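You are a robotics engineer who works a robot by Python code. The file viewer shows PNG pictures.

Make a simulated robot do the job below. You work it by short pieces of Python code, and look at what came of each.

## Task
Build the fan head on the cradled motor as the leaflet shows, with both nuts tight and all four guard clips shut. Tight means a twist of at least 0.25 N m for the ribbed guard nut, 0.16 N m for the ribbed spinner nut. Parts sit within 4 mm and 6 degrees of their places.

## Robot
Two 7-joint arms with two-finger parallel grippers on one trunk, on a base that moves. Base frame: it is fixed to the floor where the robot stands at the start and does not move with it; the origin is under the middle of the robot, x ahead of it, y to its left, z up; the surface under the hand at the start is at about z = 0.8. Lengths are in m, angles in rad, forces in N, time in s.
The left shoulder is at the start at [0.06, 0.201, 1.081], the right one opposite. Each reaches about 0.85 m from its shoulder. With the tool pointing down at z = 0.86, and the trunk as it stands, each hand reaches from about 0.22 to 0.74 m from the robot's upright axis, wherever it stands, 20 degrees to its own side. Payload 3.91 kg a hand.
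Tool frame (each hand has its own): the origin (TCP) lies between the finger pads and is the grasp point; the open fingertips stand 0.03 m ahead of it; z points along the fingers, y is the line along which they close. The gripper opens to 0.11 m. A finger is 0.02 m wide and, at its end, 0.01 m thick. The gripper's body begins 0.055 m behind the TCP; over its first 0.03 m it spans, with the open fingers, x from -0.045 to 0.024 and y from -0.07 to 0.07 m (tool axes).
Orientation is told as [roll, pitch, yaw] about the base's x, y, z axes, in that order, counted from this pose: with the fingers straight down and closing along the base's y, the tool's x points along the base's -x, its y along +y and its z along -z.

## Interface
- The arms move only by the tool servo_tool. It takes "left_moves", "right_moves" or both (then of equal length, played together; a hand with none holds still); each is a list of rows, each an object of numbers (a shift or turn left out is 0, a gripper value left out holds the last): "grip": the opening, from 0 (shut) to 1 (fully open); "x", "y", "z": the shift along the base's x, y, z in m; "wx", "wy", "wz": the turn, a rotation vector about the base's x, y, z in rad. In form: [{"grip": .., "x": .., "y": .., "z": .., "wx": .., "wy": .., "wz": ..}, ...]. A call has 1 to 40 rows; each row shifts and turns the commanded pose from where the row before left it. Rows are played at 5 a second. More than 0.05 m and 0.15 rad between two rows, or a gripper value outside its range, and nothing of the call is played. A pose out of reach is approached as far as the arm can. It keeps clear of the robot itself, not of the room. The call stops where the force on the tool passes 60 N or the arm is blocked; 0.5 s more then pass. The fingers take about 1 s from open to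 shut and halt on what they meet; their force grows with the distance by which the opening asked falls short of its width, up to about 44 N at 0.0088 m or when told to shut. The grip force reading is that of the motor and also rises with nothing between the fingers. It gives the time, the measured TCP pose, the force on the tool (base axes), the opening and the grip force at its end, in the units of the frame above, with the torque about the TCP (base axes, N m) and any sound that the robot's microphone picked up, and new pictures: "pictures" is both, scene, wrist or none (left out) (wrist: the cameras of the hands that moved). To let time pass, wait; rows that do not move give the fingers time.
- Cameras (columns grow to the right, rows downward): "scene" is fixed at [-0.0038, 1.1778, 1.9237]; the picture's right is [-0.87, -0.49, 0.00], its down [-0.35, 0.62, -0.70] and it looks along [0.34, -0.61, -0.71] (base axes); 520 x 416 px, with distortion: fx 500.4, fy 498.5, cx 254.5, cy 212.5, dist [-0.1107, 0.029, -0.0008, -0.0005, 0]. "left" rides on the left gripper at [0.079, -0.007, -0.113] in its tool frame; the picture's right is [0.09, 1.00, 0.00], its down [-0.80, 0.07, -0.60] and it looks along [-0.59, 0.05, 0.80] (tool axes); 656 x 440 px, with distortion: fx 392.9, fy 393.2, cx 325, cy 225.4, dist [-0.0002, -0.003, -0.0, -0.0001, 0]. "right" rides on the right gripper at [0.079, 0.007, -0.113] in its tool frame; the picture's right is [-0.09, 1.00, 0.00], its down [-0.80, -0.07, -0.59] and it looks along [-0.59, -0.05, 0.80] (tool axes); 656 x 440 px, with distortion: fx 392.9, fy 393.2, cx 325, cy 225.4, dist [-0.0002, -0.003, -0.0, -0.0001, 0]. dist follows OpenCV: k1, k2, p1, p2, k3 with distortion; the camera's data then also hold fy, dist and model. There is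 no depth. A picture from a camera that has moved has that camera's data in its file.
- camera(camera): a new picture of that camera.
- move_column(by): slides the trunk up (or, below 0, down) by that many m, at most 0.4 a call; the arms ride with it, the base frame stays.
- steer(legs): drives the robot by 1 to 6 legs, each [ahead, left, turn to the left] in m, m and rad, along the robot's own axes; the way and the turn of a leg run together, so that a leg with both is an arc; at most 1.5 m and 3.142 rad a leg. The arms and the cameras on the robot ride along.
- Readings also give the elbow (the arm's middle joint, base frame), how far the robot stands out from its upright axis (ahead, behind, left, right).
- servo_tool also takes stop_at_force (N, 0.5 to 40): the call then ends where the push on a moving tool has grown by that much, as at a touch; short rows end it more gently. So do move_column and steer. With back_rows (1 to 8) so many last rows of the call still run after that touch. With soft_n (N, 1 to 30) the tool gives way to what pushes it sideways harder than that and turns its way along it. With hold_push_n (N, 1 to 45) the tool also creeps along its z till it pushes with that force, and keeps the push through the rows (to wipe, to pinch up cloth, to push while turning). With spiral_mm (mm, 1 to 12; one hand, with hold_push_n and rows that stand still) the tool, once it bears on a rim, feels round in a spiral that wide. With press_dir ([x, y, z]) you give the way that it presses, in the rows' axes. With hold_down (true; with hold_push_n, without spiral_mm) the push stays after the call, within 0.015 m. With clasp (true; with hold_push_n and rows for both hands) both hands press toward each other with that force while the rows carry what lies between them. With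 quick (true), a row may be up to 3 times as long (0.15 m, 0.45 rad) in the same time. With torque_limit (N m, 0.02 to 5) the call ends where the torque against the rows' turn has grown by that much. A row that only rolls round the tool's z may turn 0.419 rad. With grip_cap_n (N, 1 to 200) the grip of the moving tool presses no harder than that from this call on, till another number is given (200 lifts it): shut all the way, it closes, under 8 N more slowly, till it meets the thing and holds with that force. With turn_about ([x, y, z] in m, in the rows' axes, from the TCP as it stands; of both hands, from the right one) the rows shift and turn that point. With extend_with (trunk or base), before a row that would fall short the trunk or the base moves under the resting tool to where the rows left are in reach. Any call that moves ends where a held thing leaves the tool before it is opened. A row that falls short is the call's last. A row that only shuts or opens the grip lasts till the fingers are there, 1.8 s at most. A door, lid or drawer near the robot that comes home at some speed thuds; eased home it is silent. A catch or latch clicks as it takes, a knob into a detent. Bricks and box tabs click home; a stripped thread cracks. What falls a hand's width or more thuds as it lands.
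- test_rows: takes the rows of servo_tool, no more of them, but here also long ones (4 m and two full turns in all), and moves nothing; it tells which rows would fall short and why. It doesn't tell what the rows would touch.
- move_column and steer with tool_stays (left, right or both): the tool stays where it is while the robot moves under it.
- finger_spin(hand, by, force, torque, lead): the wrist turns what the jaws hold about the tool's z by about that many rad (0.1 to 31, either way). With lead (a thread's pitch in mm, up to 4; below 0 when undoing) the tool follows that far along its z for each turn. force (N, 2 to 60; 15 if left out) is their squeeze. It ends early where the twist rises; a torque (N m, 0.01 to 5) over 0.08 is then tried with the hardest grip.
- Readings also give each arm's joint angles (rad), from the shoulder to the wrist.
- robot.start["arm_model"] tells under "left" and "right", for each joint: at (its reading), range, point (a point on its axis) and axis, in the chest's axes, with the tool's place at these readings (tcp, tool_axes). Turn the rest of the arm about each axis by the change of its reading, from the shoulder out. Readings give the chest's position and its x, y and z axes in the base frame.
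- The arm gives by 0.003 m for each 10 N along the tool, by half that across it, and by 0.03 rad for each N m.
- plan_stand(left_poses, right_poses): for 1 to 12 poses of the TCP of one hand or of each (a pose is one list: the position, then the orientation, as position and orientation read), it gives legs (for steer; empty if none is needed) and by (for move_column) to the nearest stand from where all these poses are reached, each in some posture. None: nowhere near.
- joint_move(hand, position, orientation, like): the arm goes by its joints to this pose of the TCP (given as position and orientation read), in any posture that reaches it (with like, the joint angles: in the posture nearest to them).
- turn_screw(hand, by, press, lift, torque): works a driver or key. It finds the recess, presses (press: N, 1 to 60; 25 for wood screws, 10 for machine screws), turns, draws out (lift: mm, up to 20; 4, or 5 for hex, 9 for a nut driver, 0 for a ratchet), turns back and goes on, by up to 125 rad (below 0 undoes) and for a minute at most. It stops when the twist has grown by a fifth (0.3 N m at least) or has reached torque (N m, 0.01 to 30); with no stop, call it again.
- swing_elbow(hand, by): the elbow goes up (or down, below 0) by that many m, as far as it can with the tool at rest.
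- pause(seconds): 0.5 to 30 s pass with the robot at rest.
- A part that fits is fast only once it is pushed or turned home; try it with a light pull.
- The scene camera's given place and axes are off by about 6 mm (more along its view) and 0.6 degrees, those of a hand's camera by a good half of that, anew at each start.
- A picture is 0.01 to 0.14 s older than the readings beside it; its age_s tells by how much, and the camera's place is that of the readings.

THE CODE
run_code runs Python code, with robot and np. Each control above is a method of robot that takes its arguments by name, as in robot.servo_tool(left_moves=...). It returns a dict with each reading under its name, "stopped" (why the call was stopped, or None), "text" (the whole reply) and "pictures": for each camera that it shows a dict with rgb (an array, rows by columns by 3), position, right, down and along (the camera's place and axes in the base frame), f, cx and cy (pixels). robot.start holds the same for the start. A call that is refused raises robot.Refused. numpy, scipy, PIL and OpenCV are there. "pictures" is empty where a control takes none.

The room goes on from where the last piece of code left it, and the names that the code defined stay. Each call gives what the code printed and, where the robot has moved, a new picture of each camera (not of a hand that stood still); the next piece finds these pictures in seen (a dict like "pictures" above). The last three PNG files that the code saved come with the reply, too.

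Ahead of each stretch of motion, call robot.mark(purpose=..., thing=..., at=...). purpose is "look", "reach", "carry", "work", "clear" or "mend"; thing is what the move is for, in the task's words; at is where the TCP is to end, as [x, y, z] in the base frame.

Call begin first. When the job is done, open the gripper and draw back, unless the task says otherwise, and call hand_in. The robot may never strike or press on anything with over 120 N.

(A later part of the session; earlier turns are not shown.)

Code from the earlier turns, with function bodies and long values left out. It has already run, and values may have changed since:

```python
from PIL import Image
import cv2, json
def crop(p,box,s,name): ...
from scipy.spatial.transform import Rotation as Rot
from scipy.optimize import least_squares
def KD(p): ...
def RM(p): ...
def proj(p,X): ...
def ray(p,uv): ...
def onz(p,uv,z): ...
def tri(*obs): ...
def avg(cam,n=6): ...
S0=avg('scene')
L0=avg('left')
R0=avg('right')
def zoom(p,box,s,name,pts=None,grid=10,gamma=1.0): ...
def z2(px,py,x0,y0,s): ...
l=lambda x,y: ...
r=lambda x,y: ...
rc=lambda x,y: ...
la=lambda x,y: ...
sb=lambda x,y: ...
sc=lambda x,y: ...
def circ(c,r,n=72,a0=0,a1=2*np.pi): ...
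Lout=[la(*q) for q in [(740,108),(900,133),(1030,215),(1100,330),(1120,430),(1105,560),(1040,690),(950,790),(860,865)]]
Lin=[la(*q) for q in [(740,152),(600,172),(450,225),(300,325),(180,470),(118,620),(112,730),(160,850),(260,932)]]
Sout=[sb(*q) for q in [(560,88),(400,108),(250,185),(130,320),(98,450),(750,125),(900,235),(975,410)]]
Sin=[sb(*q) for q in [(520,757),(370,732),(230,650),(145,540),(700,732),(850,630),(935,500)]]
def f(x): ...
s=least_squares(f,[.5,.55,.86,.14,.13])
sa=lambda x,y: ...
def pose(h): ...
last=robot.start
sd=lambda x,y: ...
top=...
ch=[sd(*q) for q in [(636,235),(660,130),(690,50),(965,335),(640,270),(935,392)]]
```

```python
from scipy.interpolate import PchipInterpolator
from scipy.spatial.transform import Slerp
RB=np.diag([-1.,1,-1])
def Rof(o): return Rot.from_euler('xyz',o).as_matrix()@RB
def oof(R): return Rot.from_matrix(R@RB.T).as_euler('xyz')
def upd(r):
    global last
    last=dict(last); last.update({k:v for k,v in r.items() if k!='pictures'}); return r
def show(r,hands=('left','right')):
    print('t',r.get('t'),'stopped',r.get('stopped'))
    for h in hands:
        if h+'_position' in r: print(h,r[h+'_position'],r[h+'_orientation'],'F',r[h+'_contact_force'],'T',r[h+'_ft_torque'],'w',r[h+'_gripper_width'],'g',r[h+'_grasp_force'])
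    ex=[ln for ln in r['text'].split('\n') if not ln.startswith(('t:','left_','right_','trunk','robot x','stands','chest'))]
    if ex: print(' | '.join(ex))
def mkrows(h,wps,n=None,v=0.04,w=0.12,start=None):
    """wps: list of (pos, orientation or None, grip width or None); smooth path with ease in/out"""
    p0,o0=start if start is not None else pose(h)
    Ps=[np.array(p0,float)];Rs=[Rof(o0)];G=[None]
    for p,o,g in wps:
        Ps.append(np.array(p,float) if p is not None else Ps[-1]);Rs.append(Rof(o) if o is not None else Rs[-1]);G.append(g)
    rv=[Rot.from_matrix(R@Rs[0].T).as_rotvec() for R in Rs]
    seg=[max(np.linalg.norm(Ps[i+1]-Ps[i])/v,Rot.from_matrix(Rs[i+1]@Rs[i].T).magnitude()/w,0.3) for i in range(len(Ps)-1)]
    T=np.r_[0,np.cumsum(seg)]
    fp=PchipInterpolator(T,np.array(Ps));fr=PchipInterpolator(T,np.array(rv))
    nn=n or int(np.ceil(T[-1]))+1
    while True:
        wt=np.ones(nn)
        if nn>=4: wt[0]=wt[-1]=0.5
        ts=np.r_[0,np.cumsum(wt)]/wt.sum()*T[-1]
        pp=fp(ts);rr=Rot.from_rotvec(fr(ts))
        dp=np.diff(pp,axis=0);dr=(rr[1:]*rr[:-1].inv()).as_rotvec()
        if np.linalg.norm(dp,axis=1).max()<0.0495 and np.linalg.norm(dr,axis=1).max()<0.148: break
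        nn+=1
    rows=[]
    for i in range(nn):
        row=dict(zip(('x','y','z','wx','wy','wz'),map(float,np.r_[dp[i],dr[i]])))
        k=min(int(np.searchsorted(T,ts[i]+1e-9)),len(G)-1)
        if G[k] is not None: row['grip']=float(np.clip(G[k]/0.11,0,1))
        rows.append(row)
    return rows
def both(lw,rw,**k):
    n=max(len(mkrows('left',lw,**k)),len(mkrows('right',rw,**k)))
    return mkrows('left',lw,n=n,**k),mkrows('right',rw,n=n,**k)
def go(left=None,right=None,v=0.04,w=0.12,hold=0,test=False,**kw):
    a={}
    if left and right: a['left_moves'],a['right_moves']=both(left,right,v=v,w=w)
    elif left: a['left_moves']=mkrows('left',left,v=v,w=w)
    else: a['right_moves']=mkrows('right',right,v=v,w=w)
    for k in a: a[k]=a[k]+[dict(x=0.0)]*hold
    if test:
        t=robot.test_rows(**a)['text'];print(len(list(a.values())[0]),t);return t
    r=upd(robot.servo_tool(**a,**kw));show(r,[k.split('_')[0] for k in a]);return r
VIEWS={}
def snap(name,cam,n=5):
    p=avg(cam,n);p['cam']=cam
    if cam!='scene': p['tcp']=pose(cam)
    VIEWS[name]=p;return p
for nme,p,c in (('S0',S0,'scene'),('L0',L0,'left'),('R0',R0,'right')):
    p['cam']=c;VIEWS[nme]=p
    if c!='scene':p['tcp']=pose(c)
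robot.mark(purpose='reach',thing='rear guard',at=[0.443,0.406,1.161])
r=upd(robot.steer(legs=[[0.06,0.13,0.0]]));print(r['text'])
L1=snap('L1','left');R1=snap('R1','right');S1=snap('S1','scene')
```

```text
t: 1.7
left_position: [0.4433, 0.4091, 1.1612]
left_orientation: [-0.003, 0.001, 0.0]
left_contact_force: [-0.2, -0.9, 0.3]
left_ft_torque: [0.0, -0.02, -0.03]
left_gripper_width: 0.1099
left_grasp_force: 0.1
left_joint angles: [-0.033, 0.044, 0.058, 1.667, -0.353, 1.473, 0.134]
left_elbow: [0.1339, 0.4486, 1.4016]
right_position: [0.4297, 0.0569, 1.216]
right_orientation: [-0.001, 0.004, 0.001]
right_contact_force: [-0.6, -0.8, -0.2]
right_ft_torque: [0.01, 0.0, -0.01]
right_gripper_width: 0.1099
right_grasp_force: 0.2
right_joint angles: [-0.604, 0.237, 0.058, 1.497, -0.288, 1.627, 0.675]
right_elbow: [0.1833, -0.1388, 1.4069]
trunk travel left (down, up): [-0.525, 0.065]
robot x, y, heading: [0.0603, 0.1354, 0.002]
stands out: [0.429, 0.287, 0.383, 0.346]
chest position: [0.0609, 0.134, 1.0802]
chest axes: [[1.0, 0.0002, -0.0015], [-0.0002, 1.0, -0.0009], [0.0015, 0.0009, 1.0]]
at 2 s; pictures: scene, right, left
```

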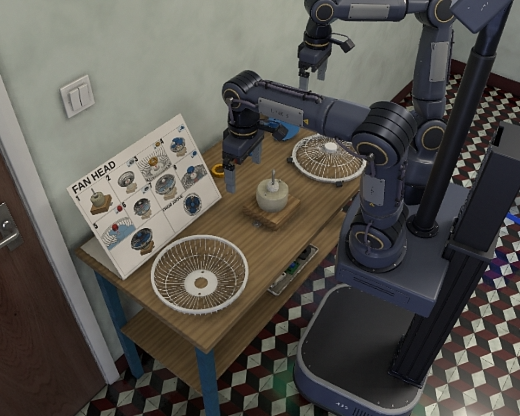

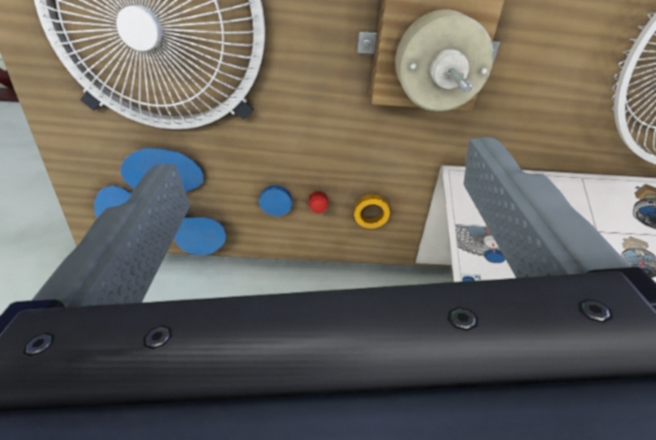

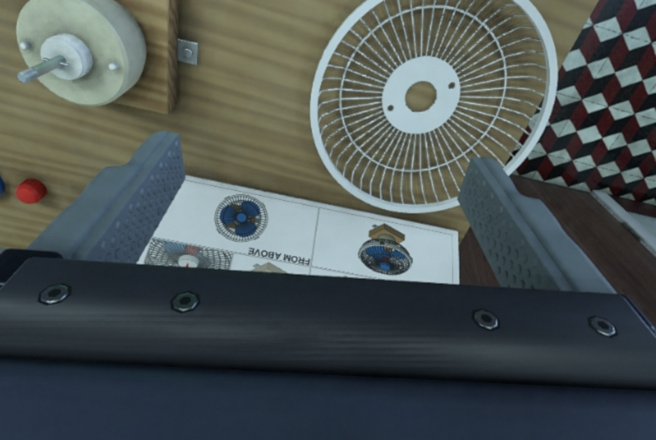

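```python
lw=[([0.62,0.45,1.11],[0,-0.70,-0.2],None)];rw=[([0.43,0.17,1.09],[0,0,0.0],None)]
t=go(lw,rw,test=True)
if 'short' not in t:
    robot.mark(purpose='look',thing='leaflet',at=[0.62,0.45,1.11])
    go(lw,rw)
    L2=snap('L2','left',8);R2=snap('R2','right')
    Image.fromarray(L2['rgb'][:300][::-1,::-1]).resize((1640,750),Image.BICUBIC).save('a.png')
```

```text
8 every row is in reach
t 4.5 stopped None
left [0.6175, 0.4469, 1.1112] [0.003, -0.698, -0.197] F [-1.4, -0.4, 0.7] T [-0.01, -0.02, 0.01] w 0.1099 g 0.1
right [0.4287, 0.1692, 1.0916] [0.001, 0.002, 0.001] F [0.3, 0.4, -0.2] T [0.01, 0.0, 0.02] w 0.1099 g 0.1
left joints allow a turn about the tool's z of: [3.316, -4.363] | right joints allow a turn about the tool's z of: [3.142, -4.538]
at 4 s; pictures: scene, right, left, a.png
```

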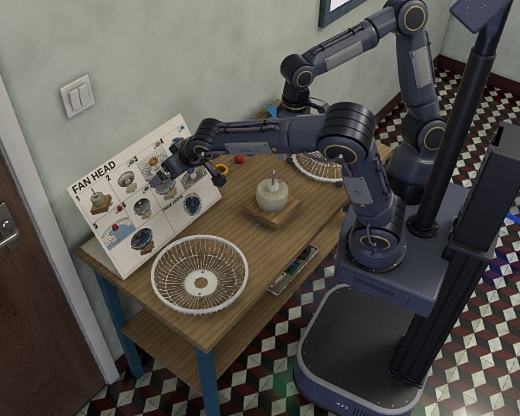

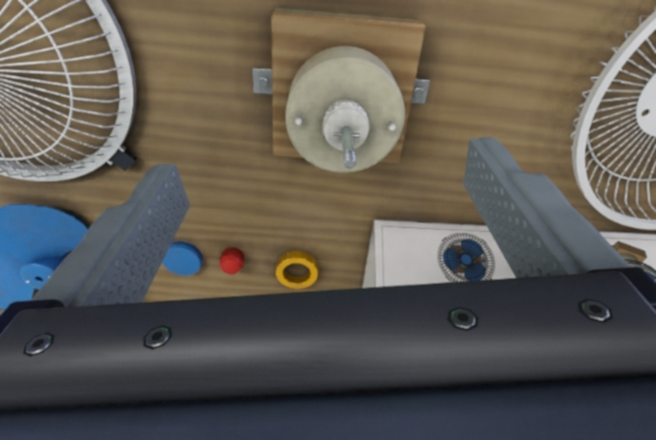

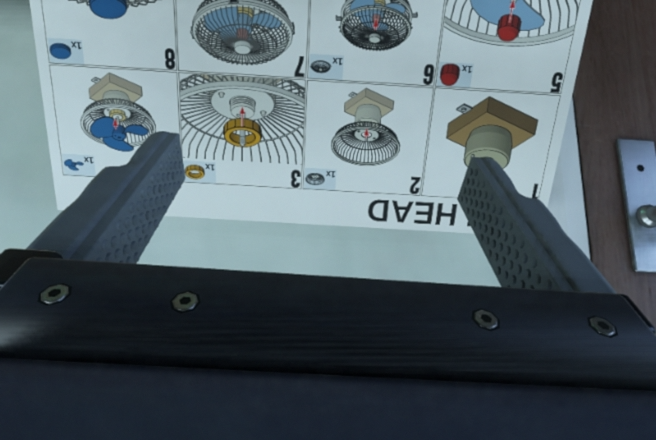

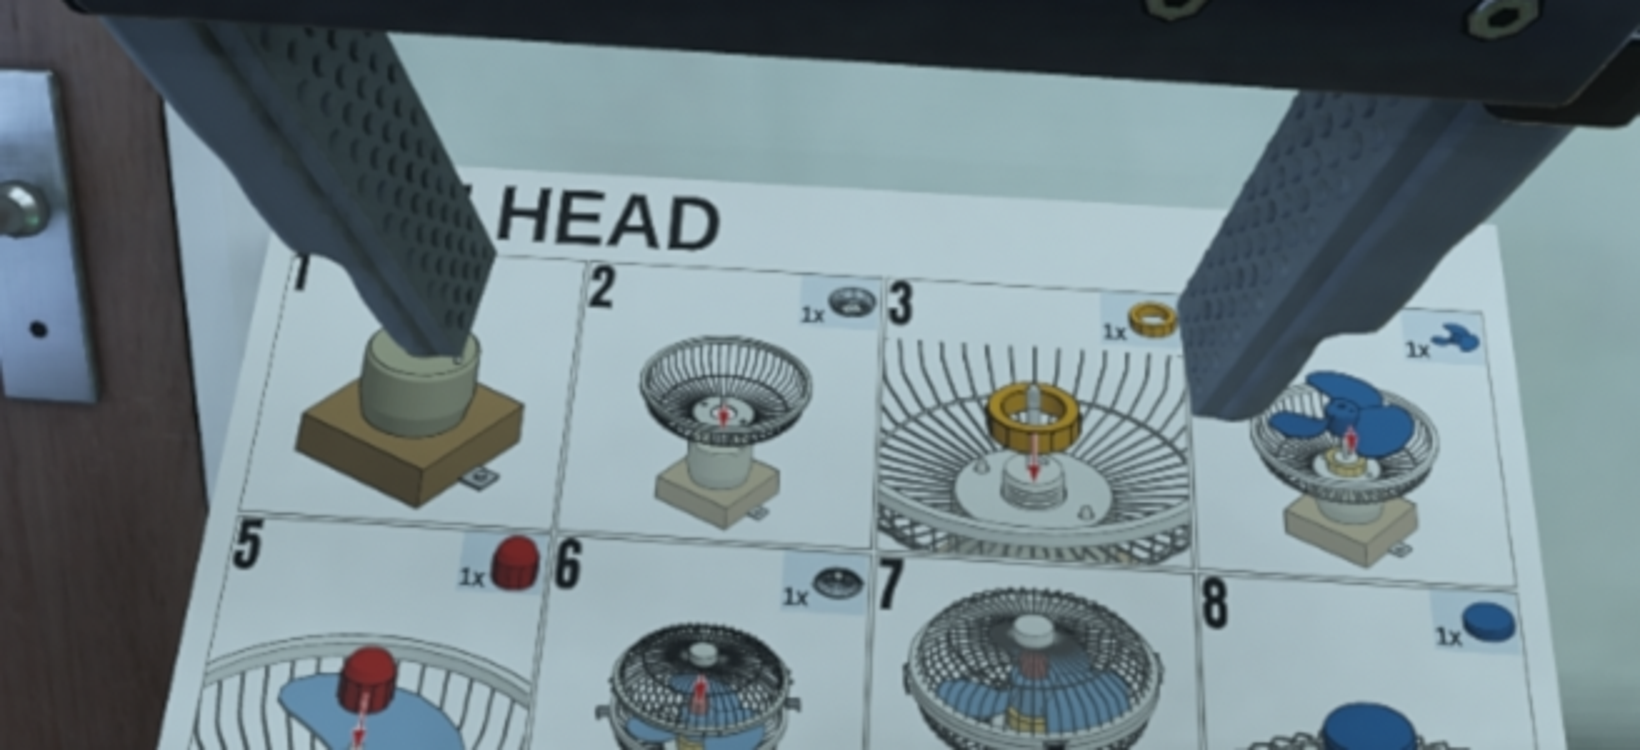

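```python
Image.fromarray(L2['rgb'][0:190,170:450][::-1,::-1]).resize((1400,950),Image.BICUBIC).save('b.png')
robot.mark(purpose='reach',thing='rear guard',at=[0.515,0.66,0.88])
go([([0.60,0.49,1.08],[0,-0.40,-0.22],None)])
L3=snap('L3','left',8)
Image.fromarray(L3['rgb'][:300][::-1,::-1]).resize((1640,750),Image.BICUBIC).save('a.png')
zoom(R2,(260,20,440,190),6,'c.png')
```

```text
t 5.7 stopped None
left [0.6026, 0.4912, 1.0808] [-0.003, -0.403, -0.218] F [0.1, 0.1, -0.6] T [0.01, -0.02, 0.01] w 0.1099 g 0.0
left joints allow a turn about the tool's z of: [2.793, -4.189]
at 6 s; pictures: scene, left, b.png, a.png, c.png
```

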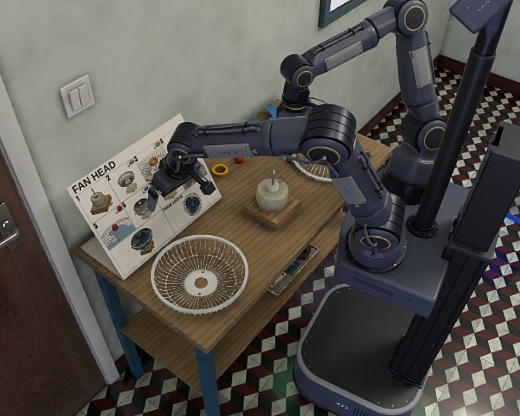

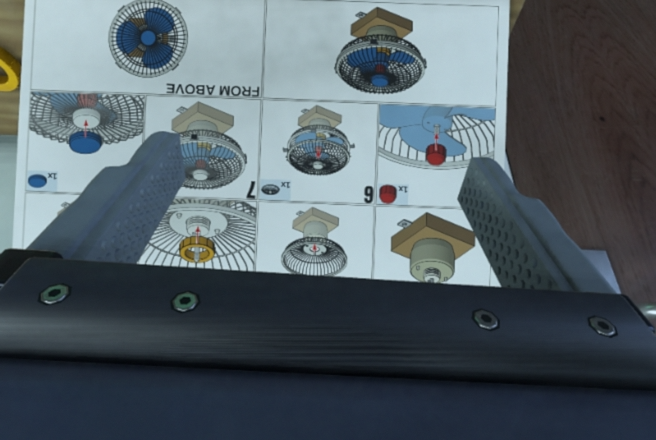

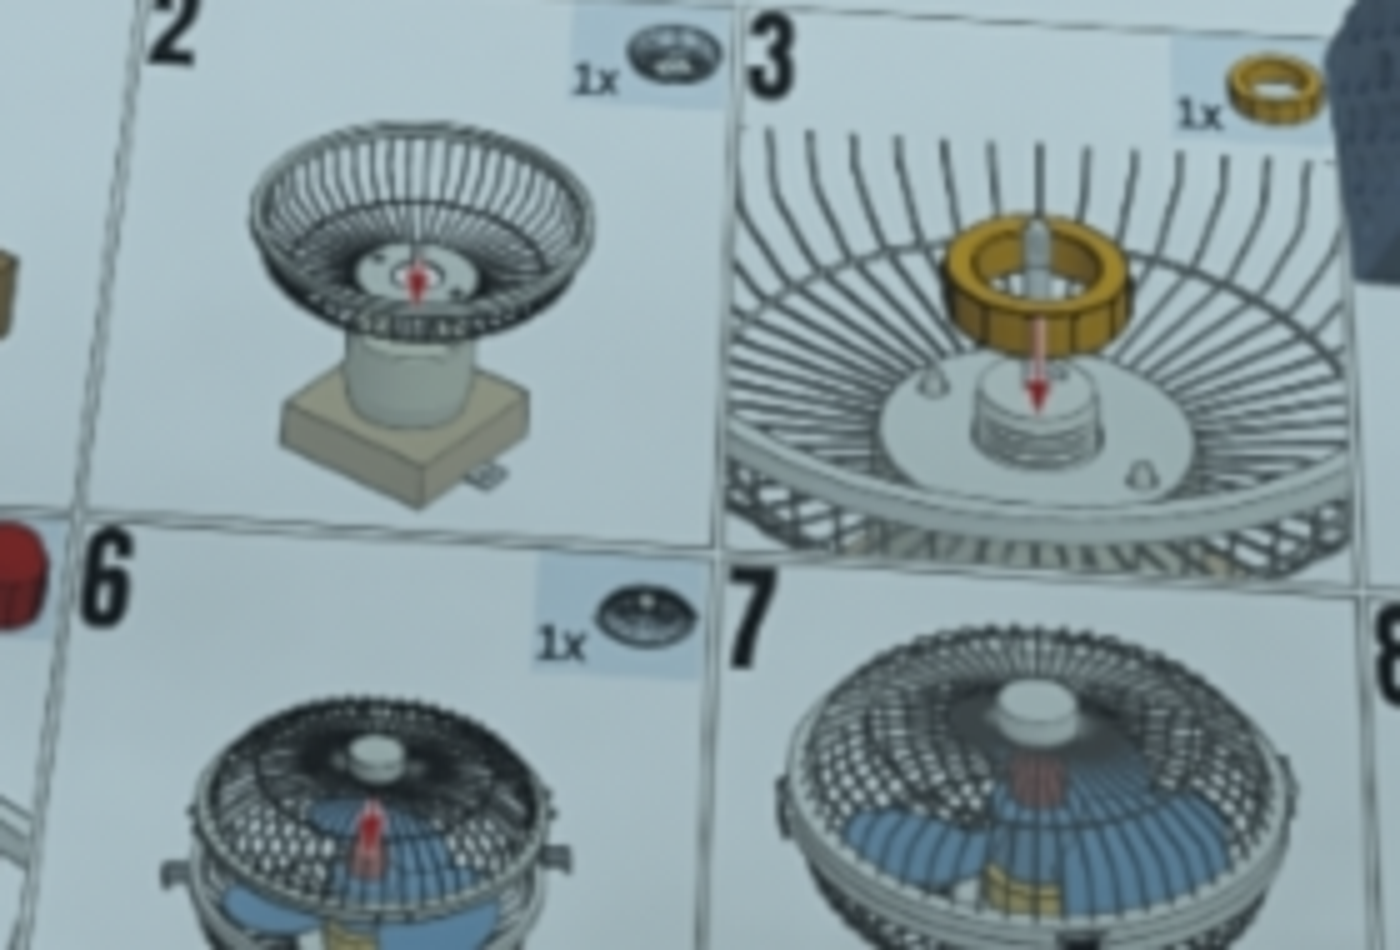

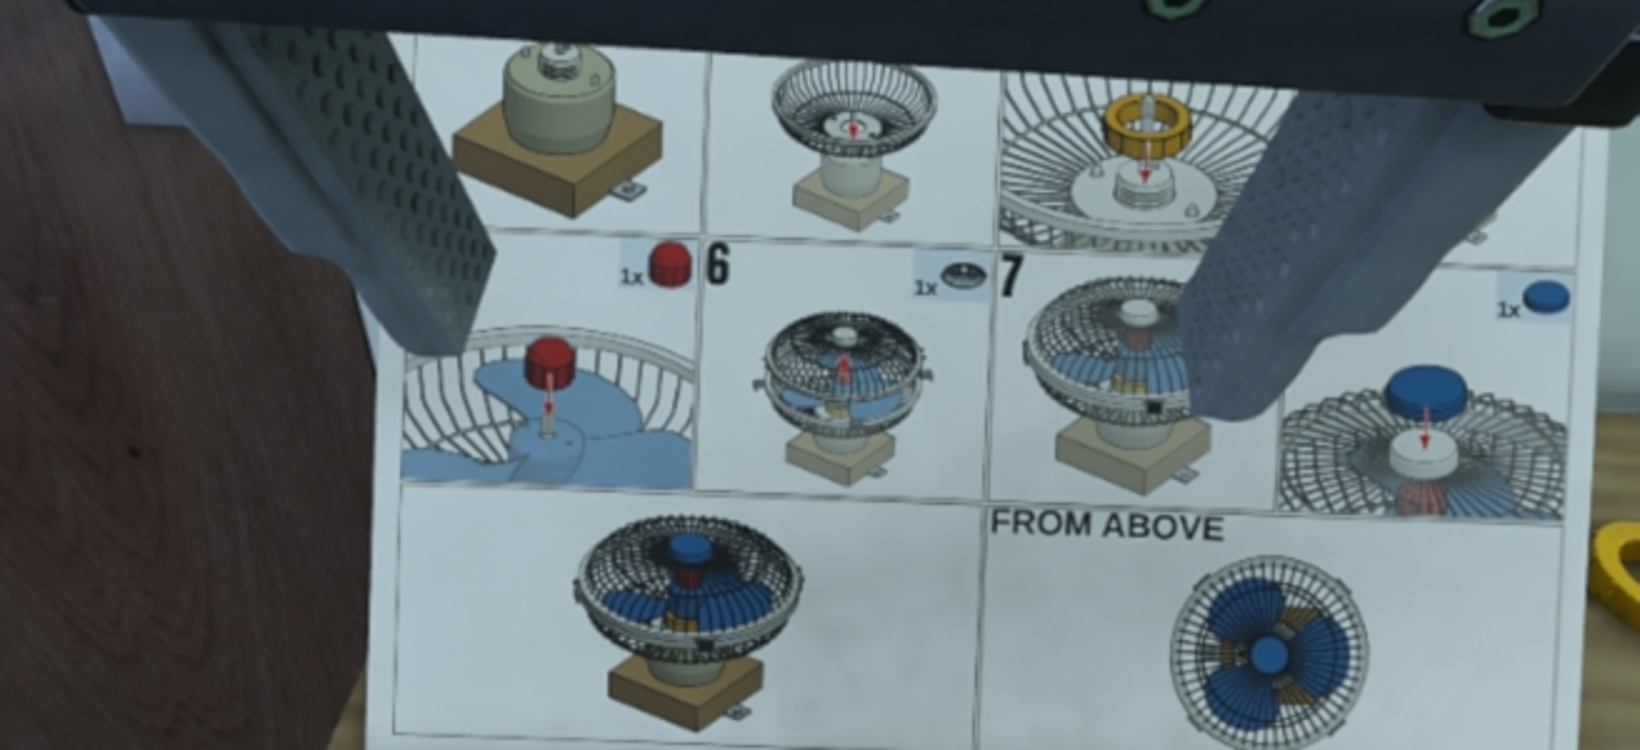

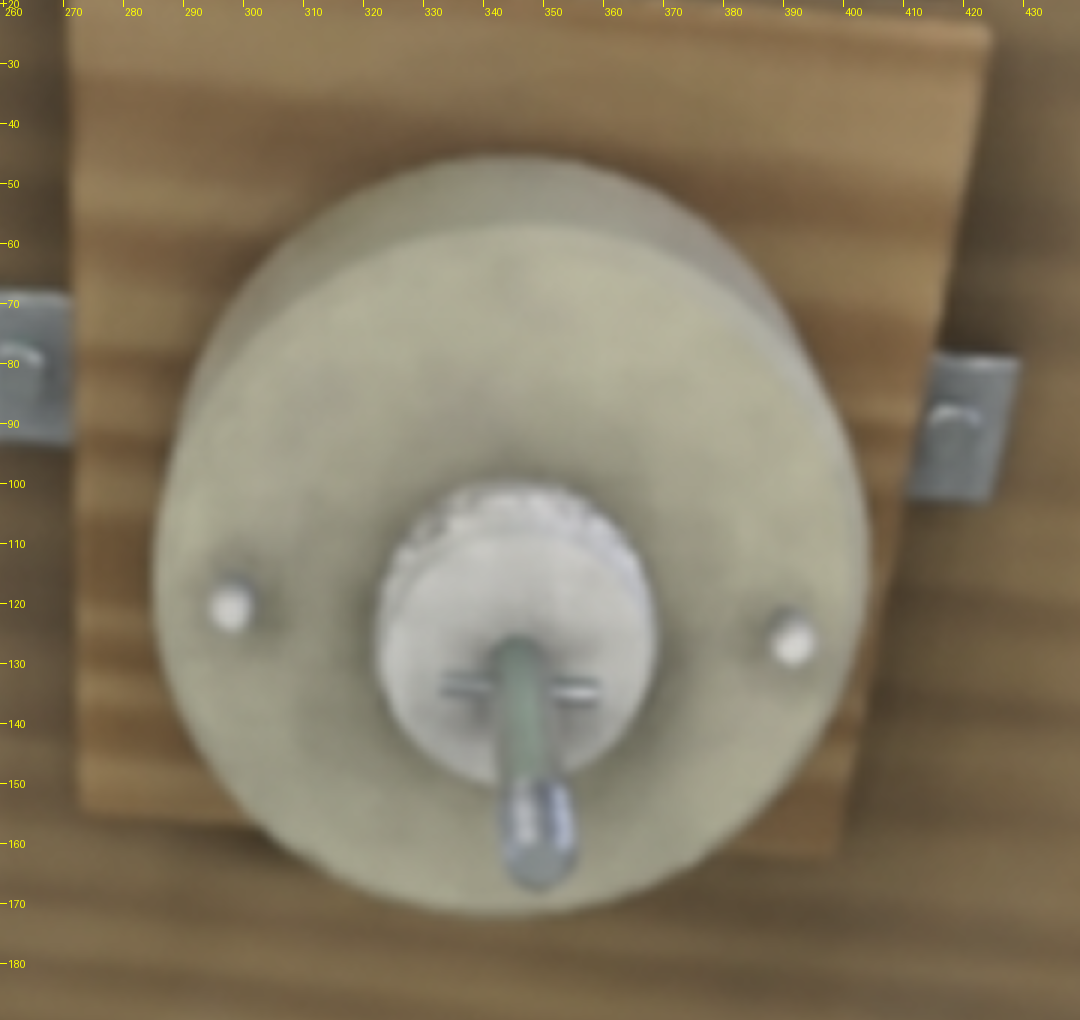

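```python
zoom(L1,(0,0,210,125),6,'a.png')
zoom(R1,(345,0,515,125),7,'b.png')
zoom(L1,(300,0,570,220),5,'c.png')
```

```text
at 6 s; pictures: a.png, b.png, c.png
```

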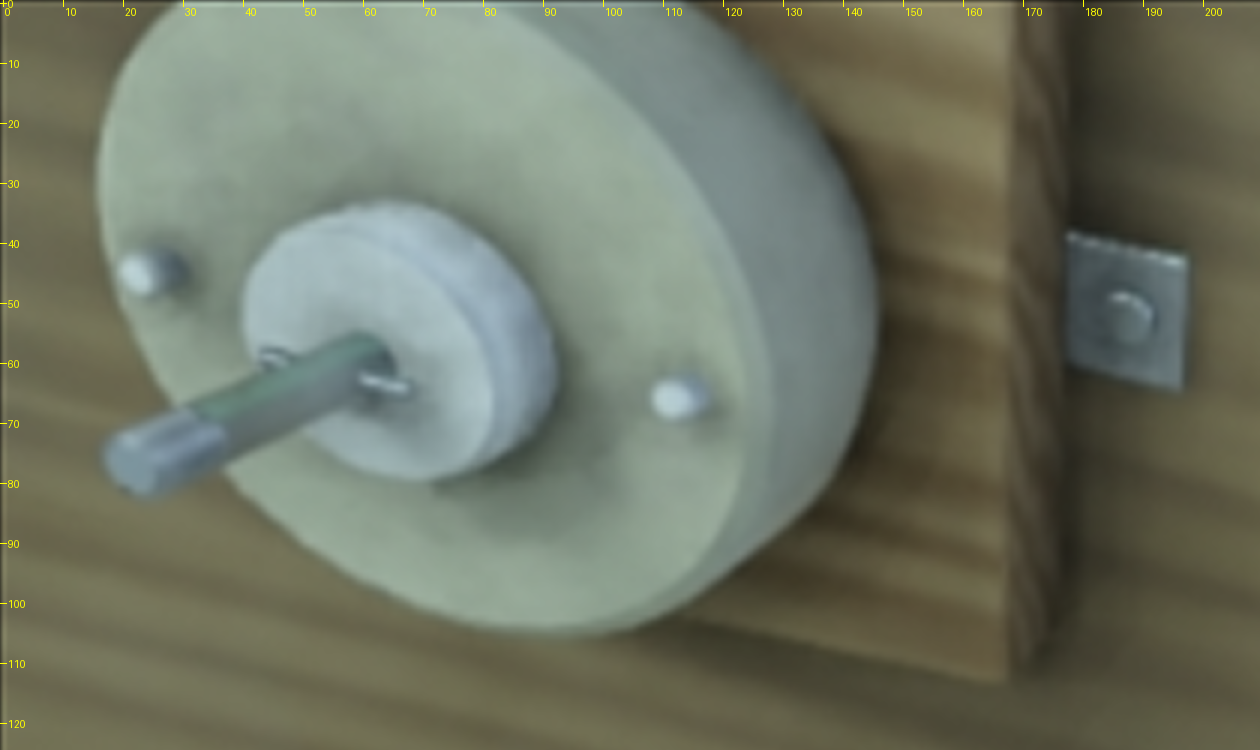

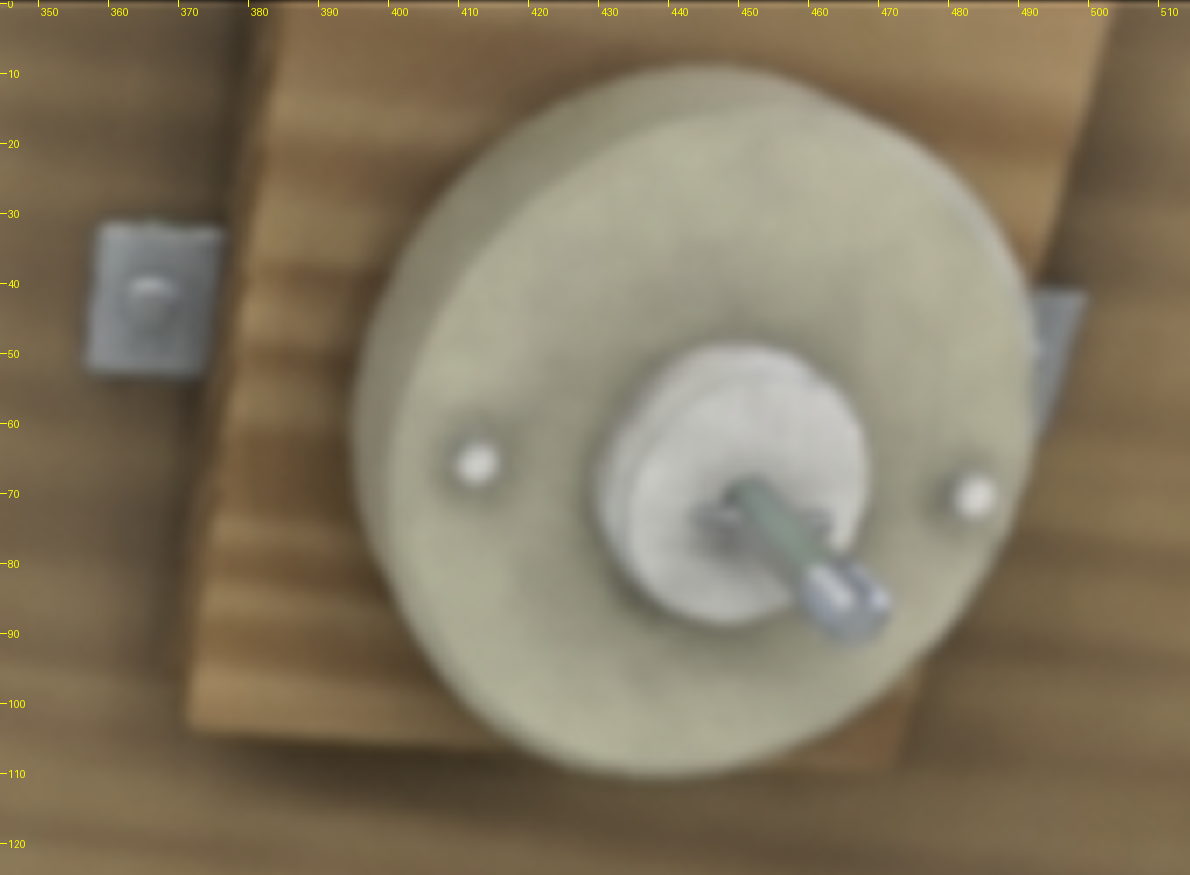

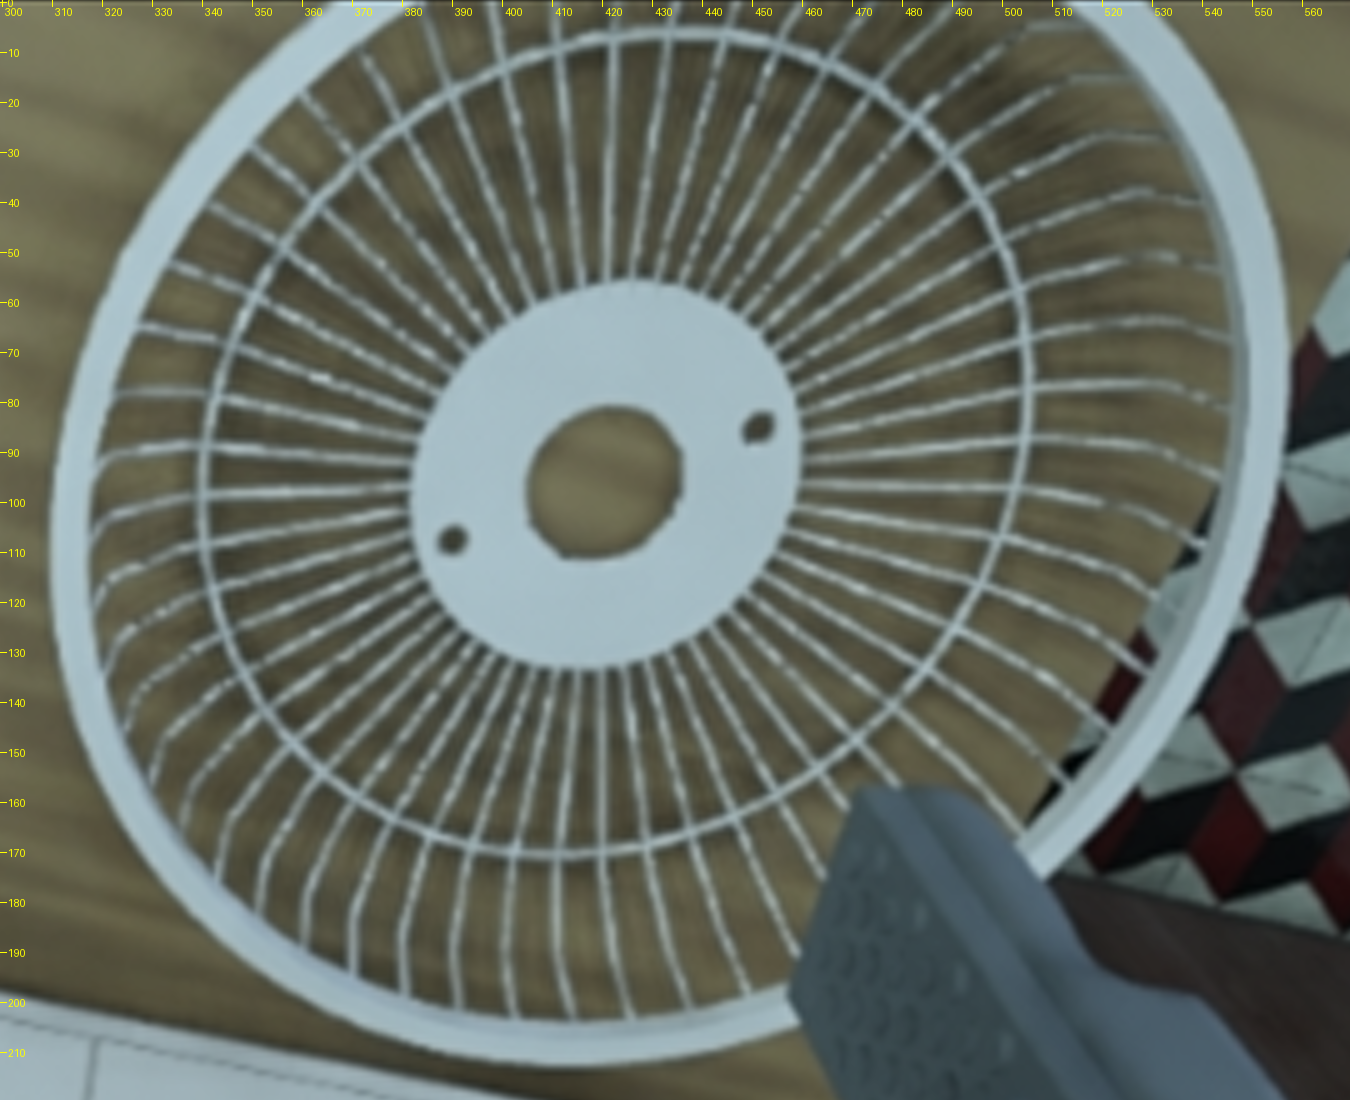

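```python
def rect(p,quad,W,H,name):
    M=cv2.getPerspectiveTransform(np.float32(quad),np.float32([[0,0],[W,0],[W,H],[0,H]]))
    Image.fromarray(cv2.warpPerspective(p['rgb'],M,(W,H),flags=cv2.INTER_CUBIC)).save(name)
zoom(L3,(10,0,520,215),3,'a.png',grid=20)
zoom(R2,(360,205,520,300),8,'b.png')
zoom(L1,(170,165,470,290),5,'c.png')
```

```text
at 6 s; pictures: a.png, b.png, c.png
```

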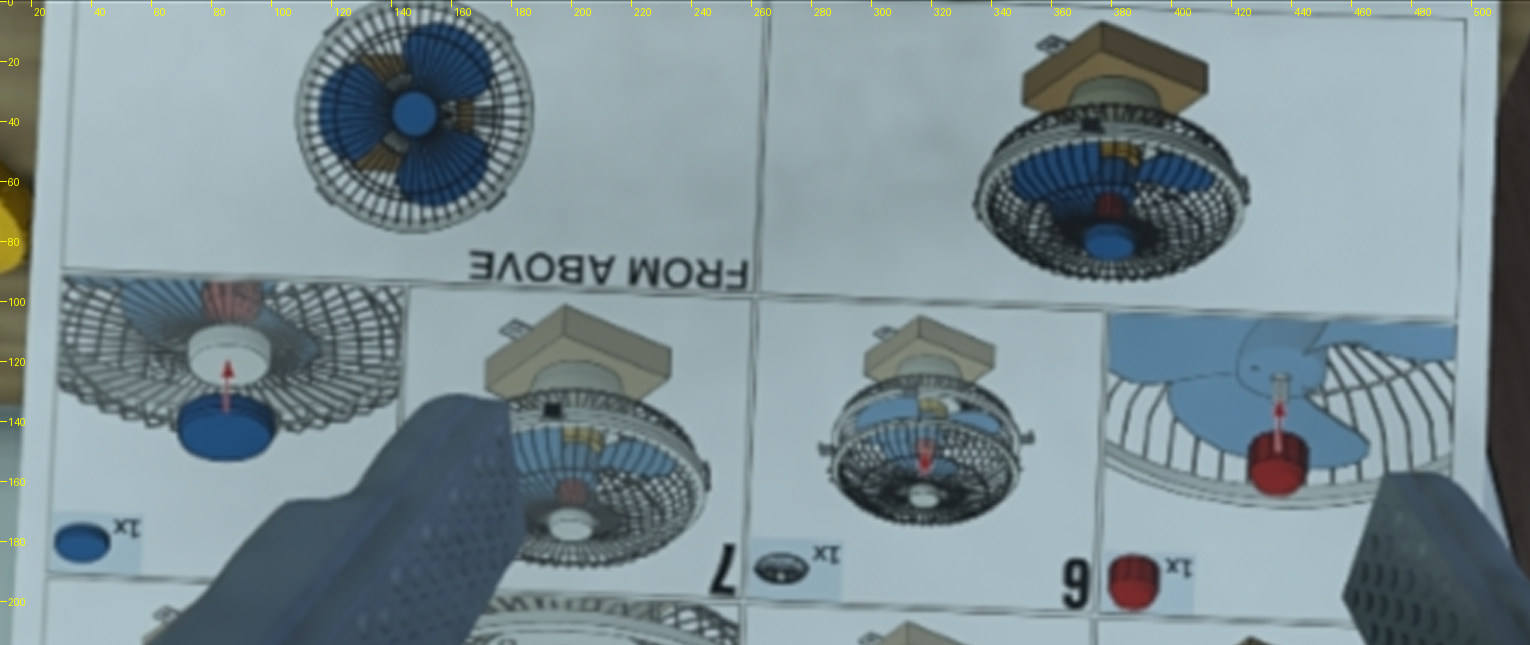

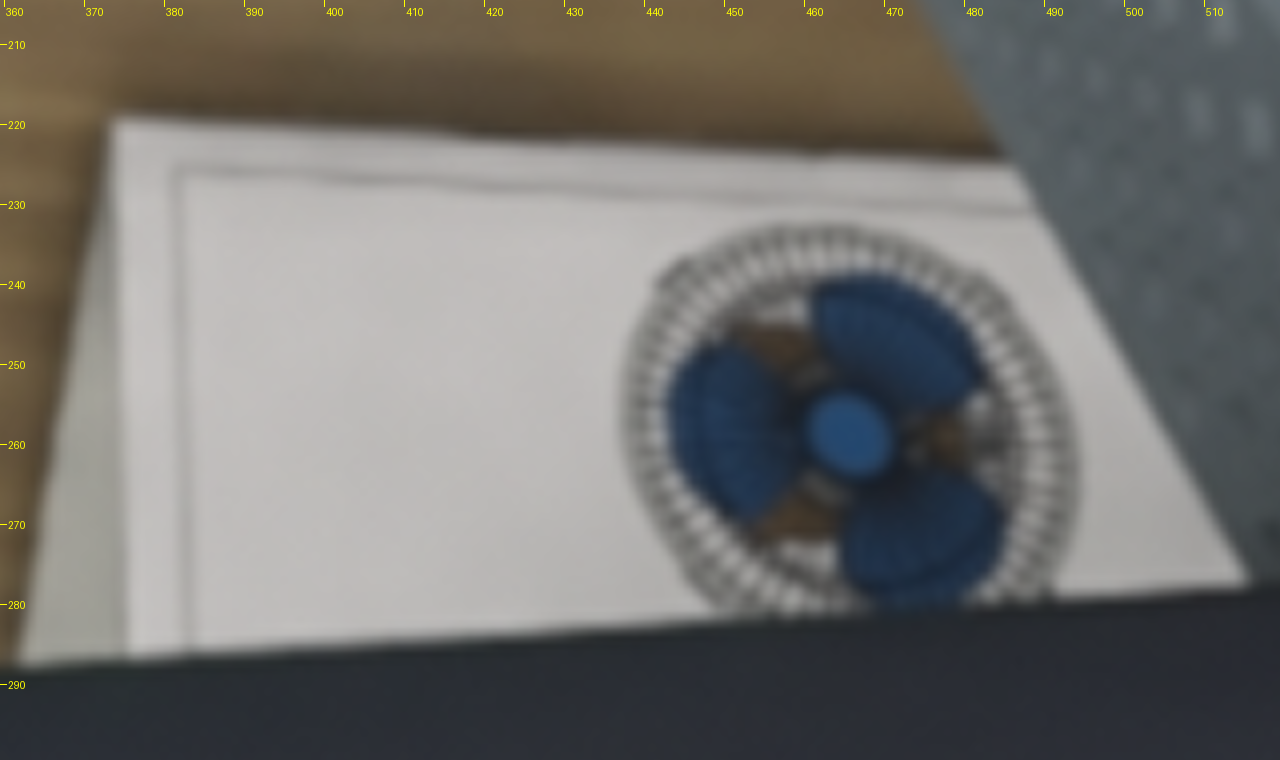

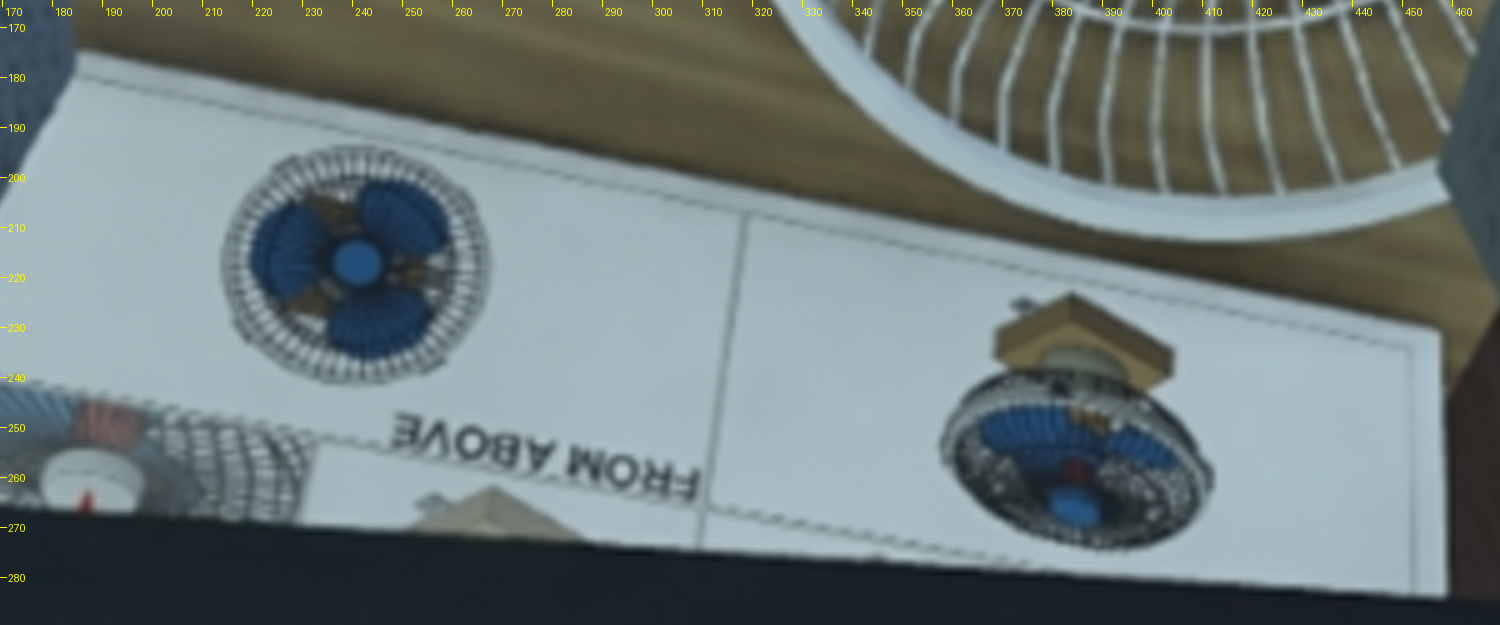

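```python
def tool2w(p,X):
    pos,o=p['tcp'];return pos+np.atleast_2d(X)@Rof(o).T
FT=np.array([[sx*0.01,sy*0.055,0.03] for sy in(-1,1) for sx in (1,-1)]+[[sx*0.01,sy*0.065,0.03] for sy in(-1,1) for sx in (1,-1)])
for p in (L2,R2):
    print(proj(p,tool2w(p,FT)))
    pos,o=p['tcp'];print('mount',(p['position']-pos)@Rof(o),RM(p)@Rof(o))
def two(p,name):
    pts=proj(p,tool2w(p,FT))
    a=zoom(p,(110,115,210,235),7,name,pts=pts,gamma=0.7);b=zoom(p,(445,115,545,235),7,name,pts=pts,gamma=0.7)
    im=Image.new('RGB',(1400,840));im.paste(a,(0,0));im.paste(b,(700,0));im.save(name)
two(L2,'a.png');two(R2,'b.png')
```

```text
[[186.7342 135.2316]
 [192.4923 179.7498]
 [461.8372 157.3985]
 [448.3966 198.9035]
 [160.7197 133.1413]
 [168.3575 177.9453]
 [485.863  159.3391]
 [470.8112 200.5827]]
mount [ 0.0774 -0.0066 -0.1146] [[ 0.0869  0.9963 -0.0001]
 [-0.8013  0.0698 -0.5941]
 [-0.5918  0.0516  0.8044]]
[[189.0652 159.7091]
 [202.488  201.1095]
 [464.5517 137.6735]
 [458.7559 182.1373]
 [165.0428 161.6348]
 [180.0737 202.77  ]
 [490.6428 135.592 ]
 [482.9598 180.347 ]]
mount [ 0.0779  0.0067 -0.1138] [[-0.0879  0.9961  0.0026]
 [-0.802  -0.0691 -0.5934]
 [-0.5909 -0.0542  0.8051]]
at 6 s; pictures: a.png, b.png
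```

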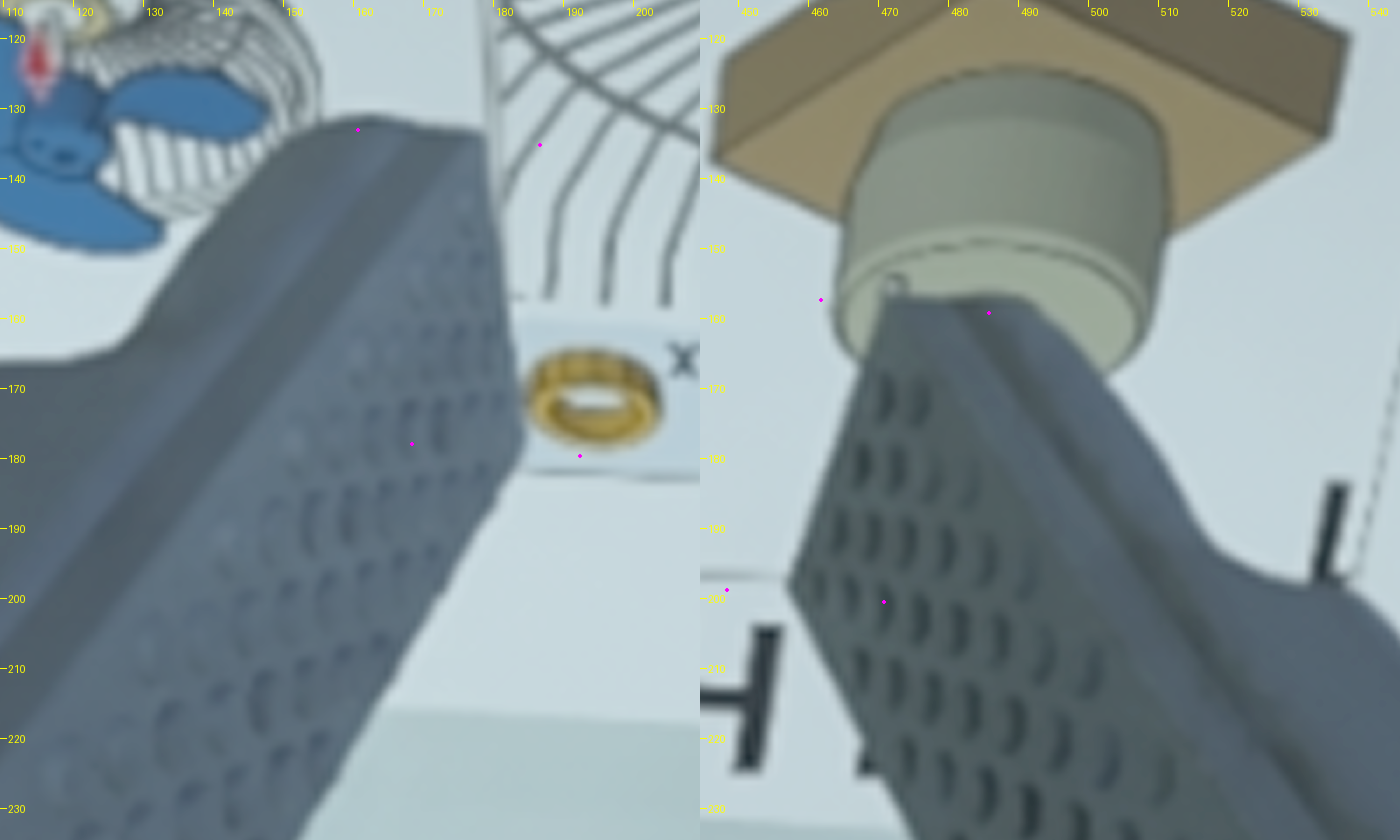

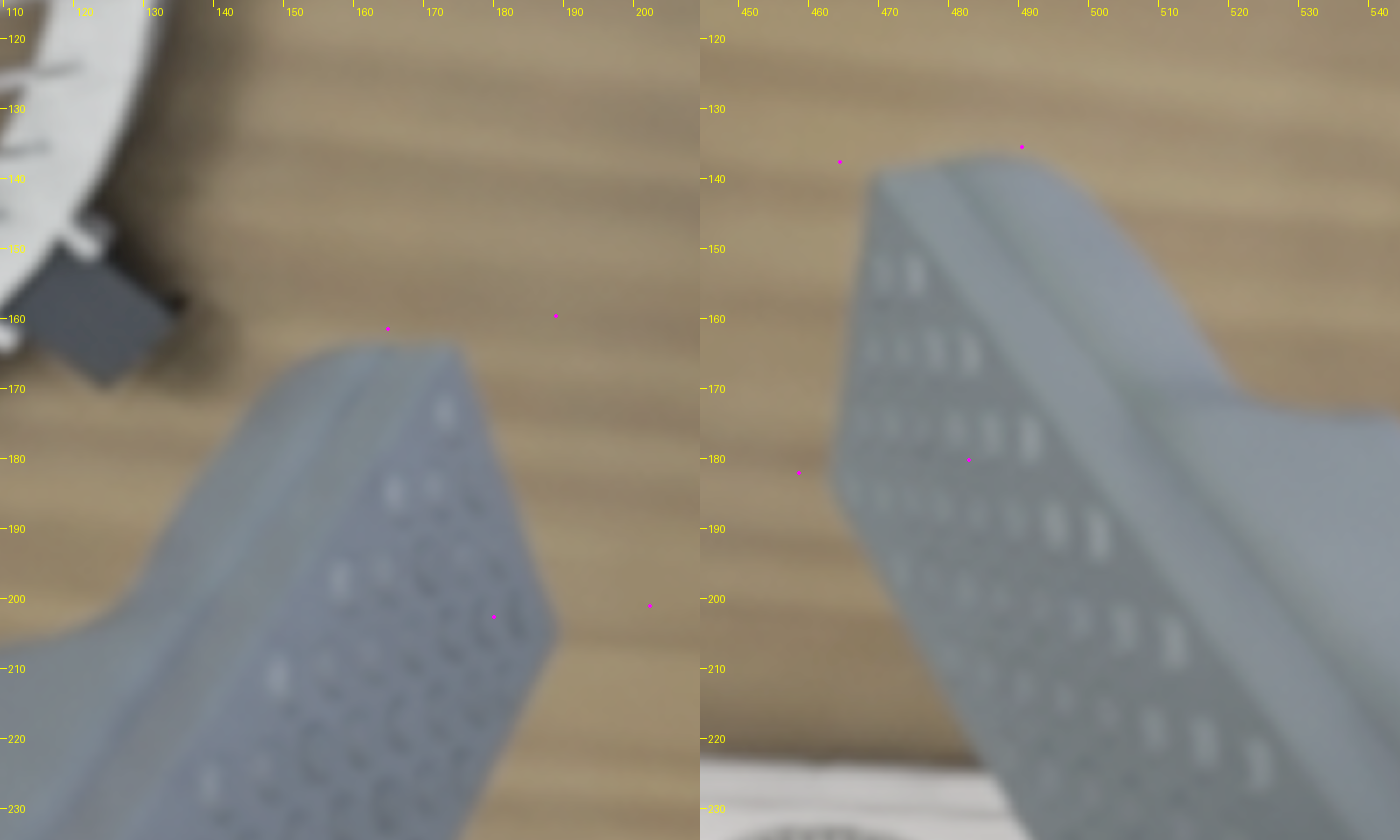

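```python
MR={'left':np.array([[0.0883,0.9961,0],[-0.8023,0.0711,-0.5926],[-0.5903,0.0523,0.8055]]),'right':np.array([[-0.0883,0.9961,0],[-0.8023,-0.0711,-0.5926],[-0.5903,-0.0523,0.8055]])}
for k in MR: MR[k]=Rot.from_matrix(MR[k]).as_matrix()
MP={'left':np.array([0.0788,-0.007,-0.1135]),'right':np.array([0.0788,0.007,-0.1135])}
def tcpof(p):
    R=Rot.from_matrix(RM(p).T@MR[p['cam']]).as_matrix(); return p['position']-R@MP[p['cam']],R
for k,p in VIEWS.items():
    if p['cam']!='scene':
        t,R=tcpof(p);print(k,(t-p['tcp'][0])*1000,oof(R)-p['tcp'][1])
print(robot.camera(camera='left')['text'])
OBS={}
def ob(view,f,**pts):
    for n,q in pts.items(): OBS[(view,n)]=np.array(f(*q))
Z=lambda x0,y0,s:(lambda x,y:z2(x,y,x0,y0,s))
ob('L0',l,pinR=(214,684),pinL=(667,783),shaft=(350,917),c1=(183,143),c2=(922,328),c3=(797,953),tR1=(101,372),tR2=(100,490),tL1=(986,581),tL2=(962,689))
ob('R0',r if callable(r) else Z(450,10,6),pinR=(492,609),pinL=(887,636),shaft=(890,768),c1=(328,147),c2=(976,195),tR1=(86,379),tR2=(62,488))
ob('L1',Z(0,0,6),pinR=(138,274),pinL=(672,401),shaft=(135,464),c3=(1005,684),tL1=(1187,256),tL2=(1184,391))
ob('R1',Z(345,0,7),pinR=(477,465),pinL=(975,497),shaft=(853,612),c4=(189,726),c3=(893,770),tR1=(100,224),tR2=(86,371),tL1=(1087,291))
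ob('R2',Z(260,20,6),pinR=(230,610),pinL=(793,644),shaft=(539,857),c2=(992,30),c4=(80,811),c3=(835,856),tL1=(1020,359),tL2=(991,503))
ob('L1',Z(300,0,5),gh1=(453,540),gh2=(759,427),gc=(605,483))
ob('L0',la,gh2=(632,504),gc=(498,545))
ob('S0',sb,gh1=(564,424),gh2=(536,620),gc=(550,521))
ob('S0',sc,pinL=(427,643),shaft=(478,490),c1=(652,686),c2=(495,838),yn=(131,484),cap=(324,353),fgh=(851,333),clipA=(583,422),clipB=(780,243),lfc=(142,664))
ob('R0',rc,yn=(1063,830),cap=(743,795),fgh=(418,260),clipA=(685,502),clipB=(182,473))
ob('R2',Z(360,205,8),lfc=(111,118),lfa=(851,434))
ob('L1',Z(170,165,5),lfa=(357,263),lf1=(748,214),lf2=(1412,350),lf3=(707,508),lfb=(1075,509))
ob('L3',Z(10,0,3),lfa=(415,114),lf2=(1465,19),lf3=(755,296),lfb=(1109,244),lf4=(742,601),lf5=(1096,614),lf8=(82,543),lfr=(1134,582))
ob('S0',sa,lfa=(826,628),lf1=(722,800),lf3=(646,660),lfr=(387,650),lf8=(838,320))
zoom(L2,(30,0,590,215),2.6,'a.png',grid=20)
zoom(R1,(40,0,420,260),3.6,'b.png',grid=20)
zoom(R2,(0,130,340,360),4,'c.png',grid=20)
```

```text
L0 [-1.0001  0.2981  0.6998] [ 0.0009 -0.001   0.0001]
R0 [0.8013 0.5074 0.6004] [-0.0011 -0.002  -0.0008]
L1 [-0.582   0.7367  2.1392] [ 0.0026 -0.0003 -0.0002]
R1 [1.1528 0.4258 1.1604] [-0.0021 -0.0045 -0.0013]
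L2 [0.5146 0.2078 1.9544] [ 0.0014 -0.0018 -0.0019]
R2 [ 0.954  -0.5788  0.4037] [-0.0027 -0.0006  0.0004]
L3 [-1.3377  1.7094  1.674 ] [ 0.0003  0.     -0.001 ]
taken
at 6 s; pictures: a.png, b.png, c.png
```

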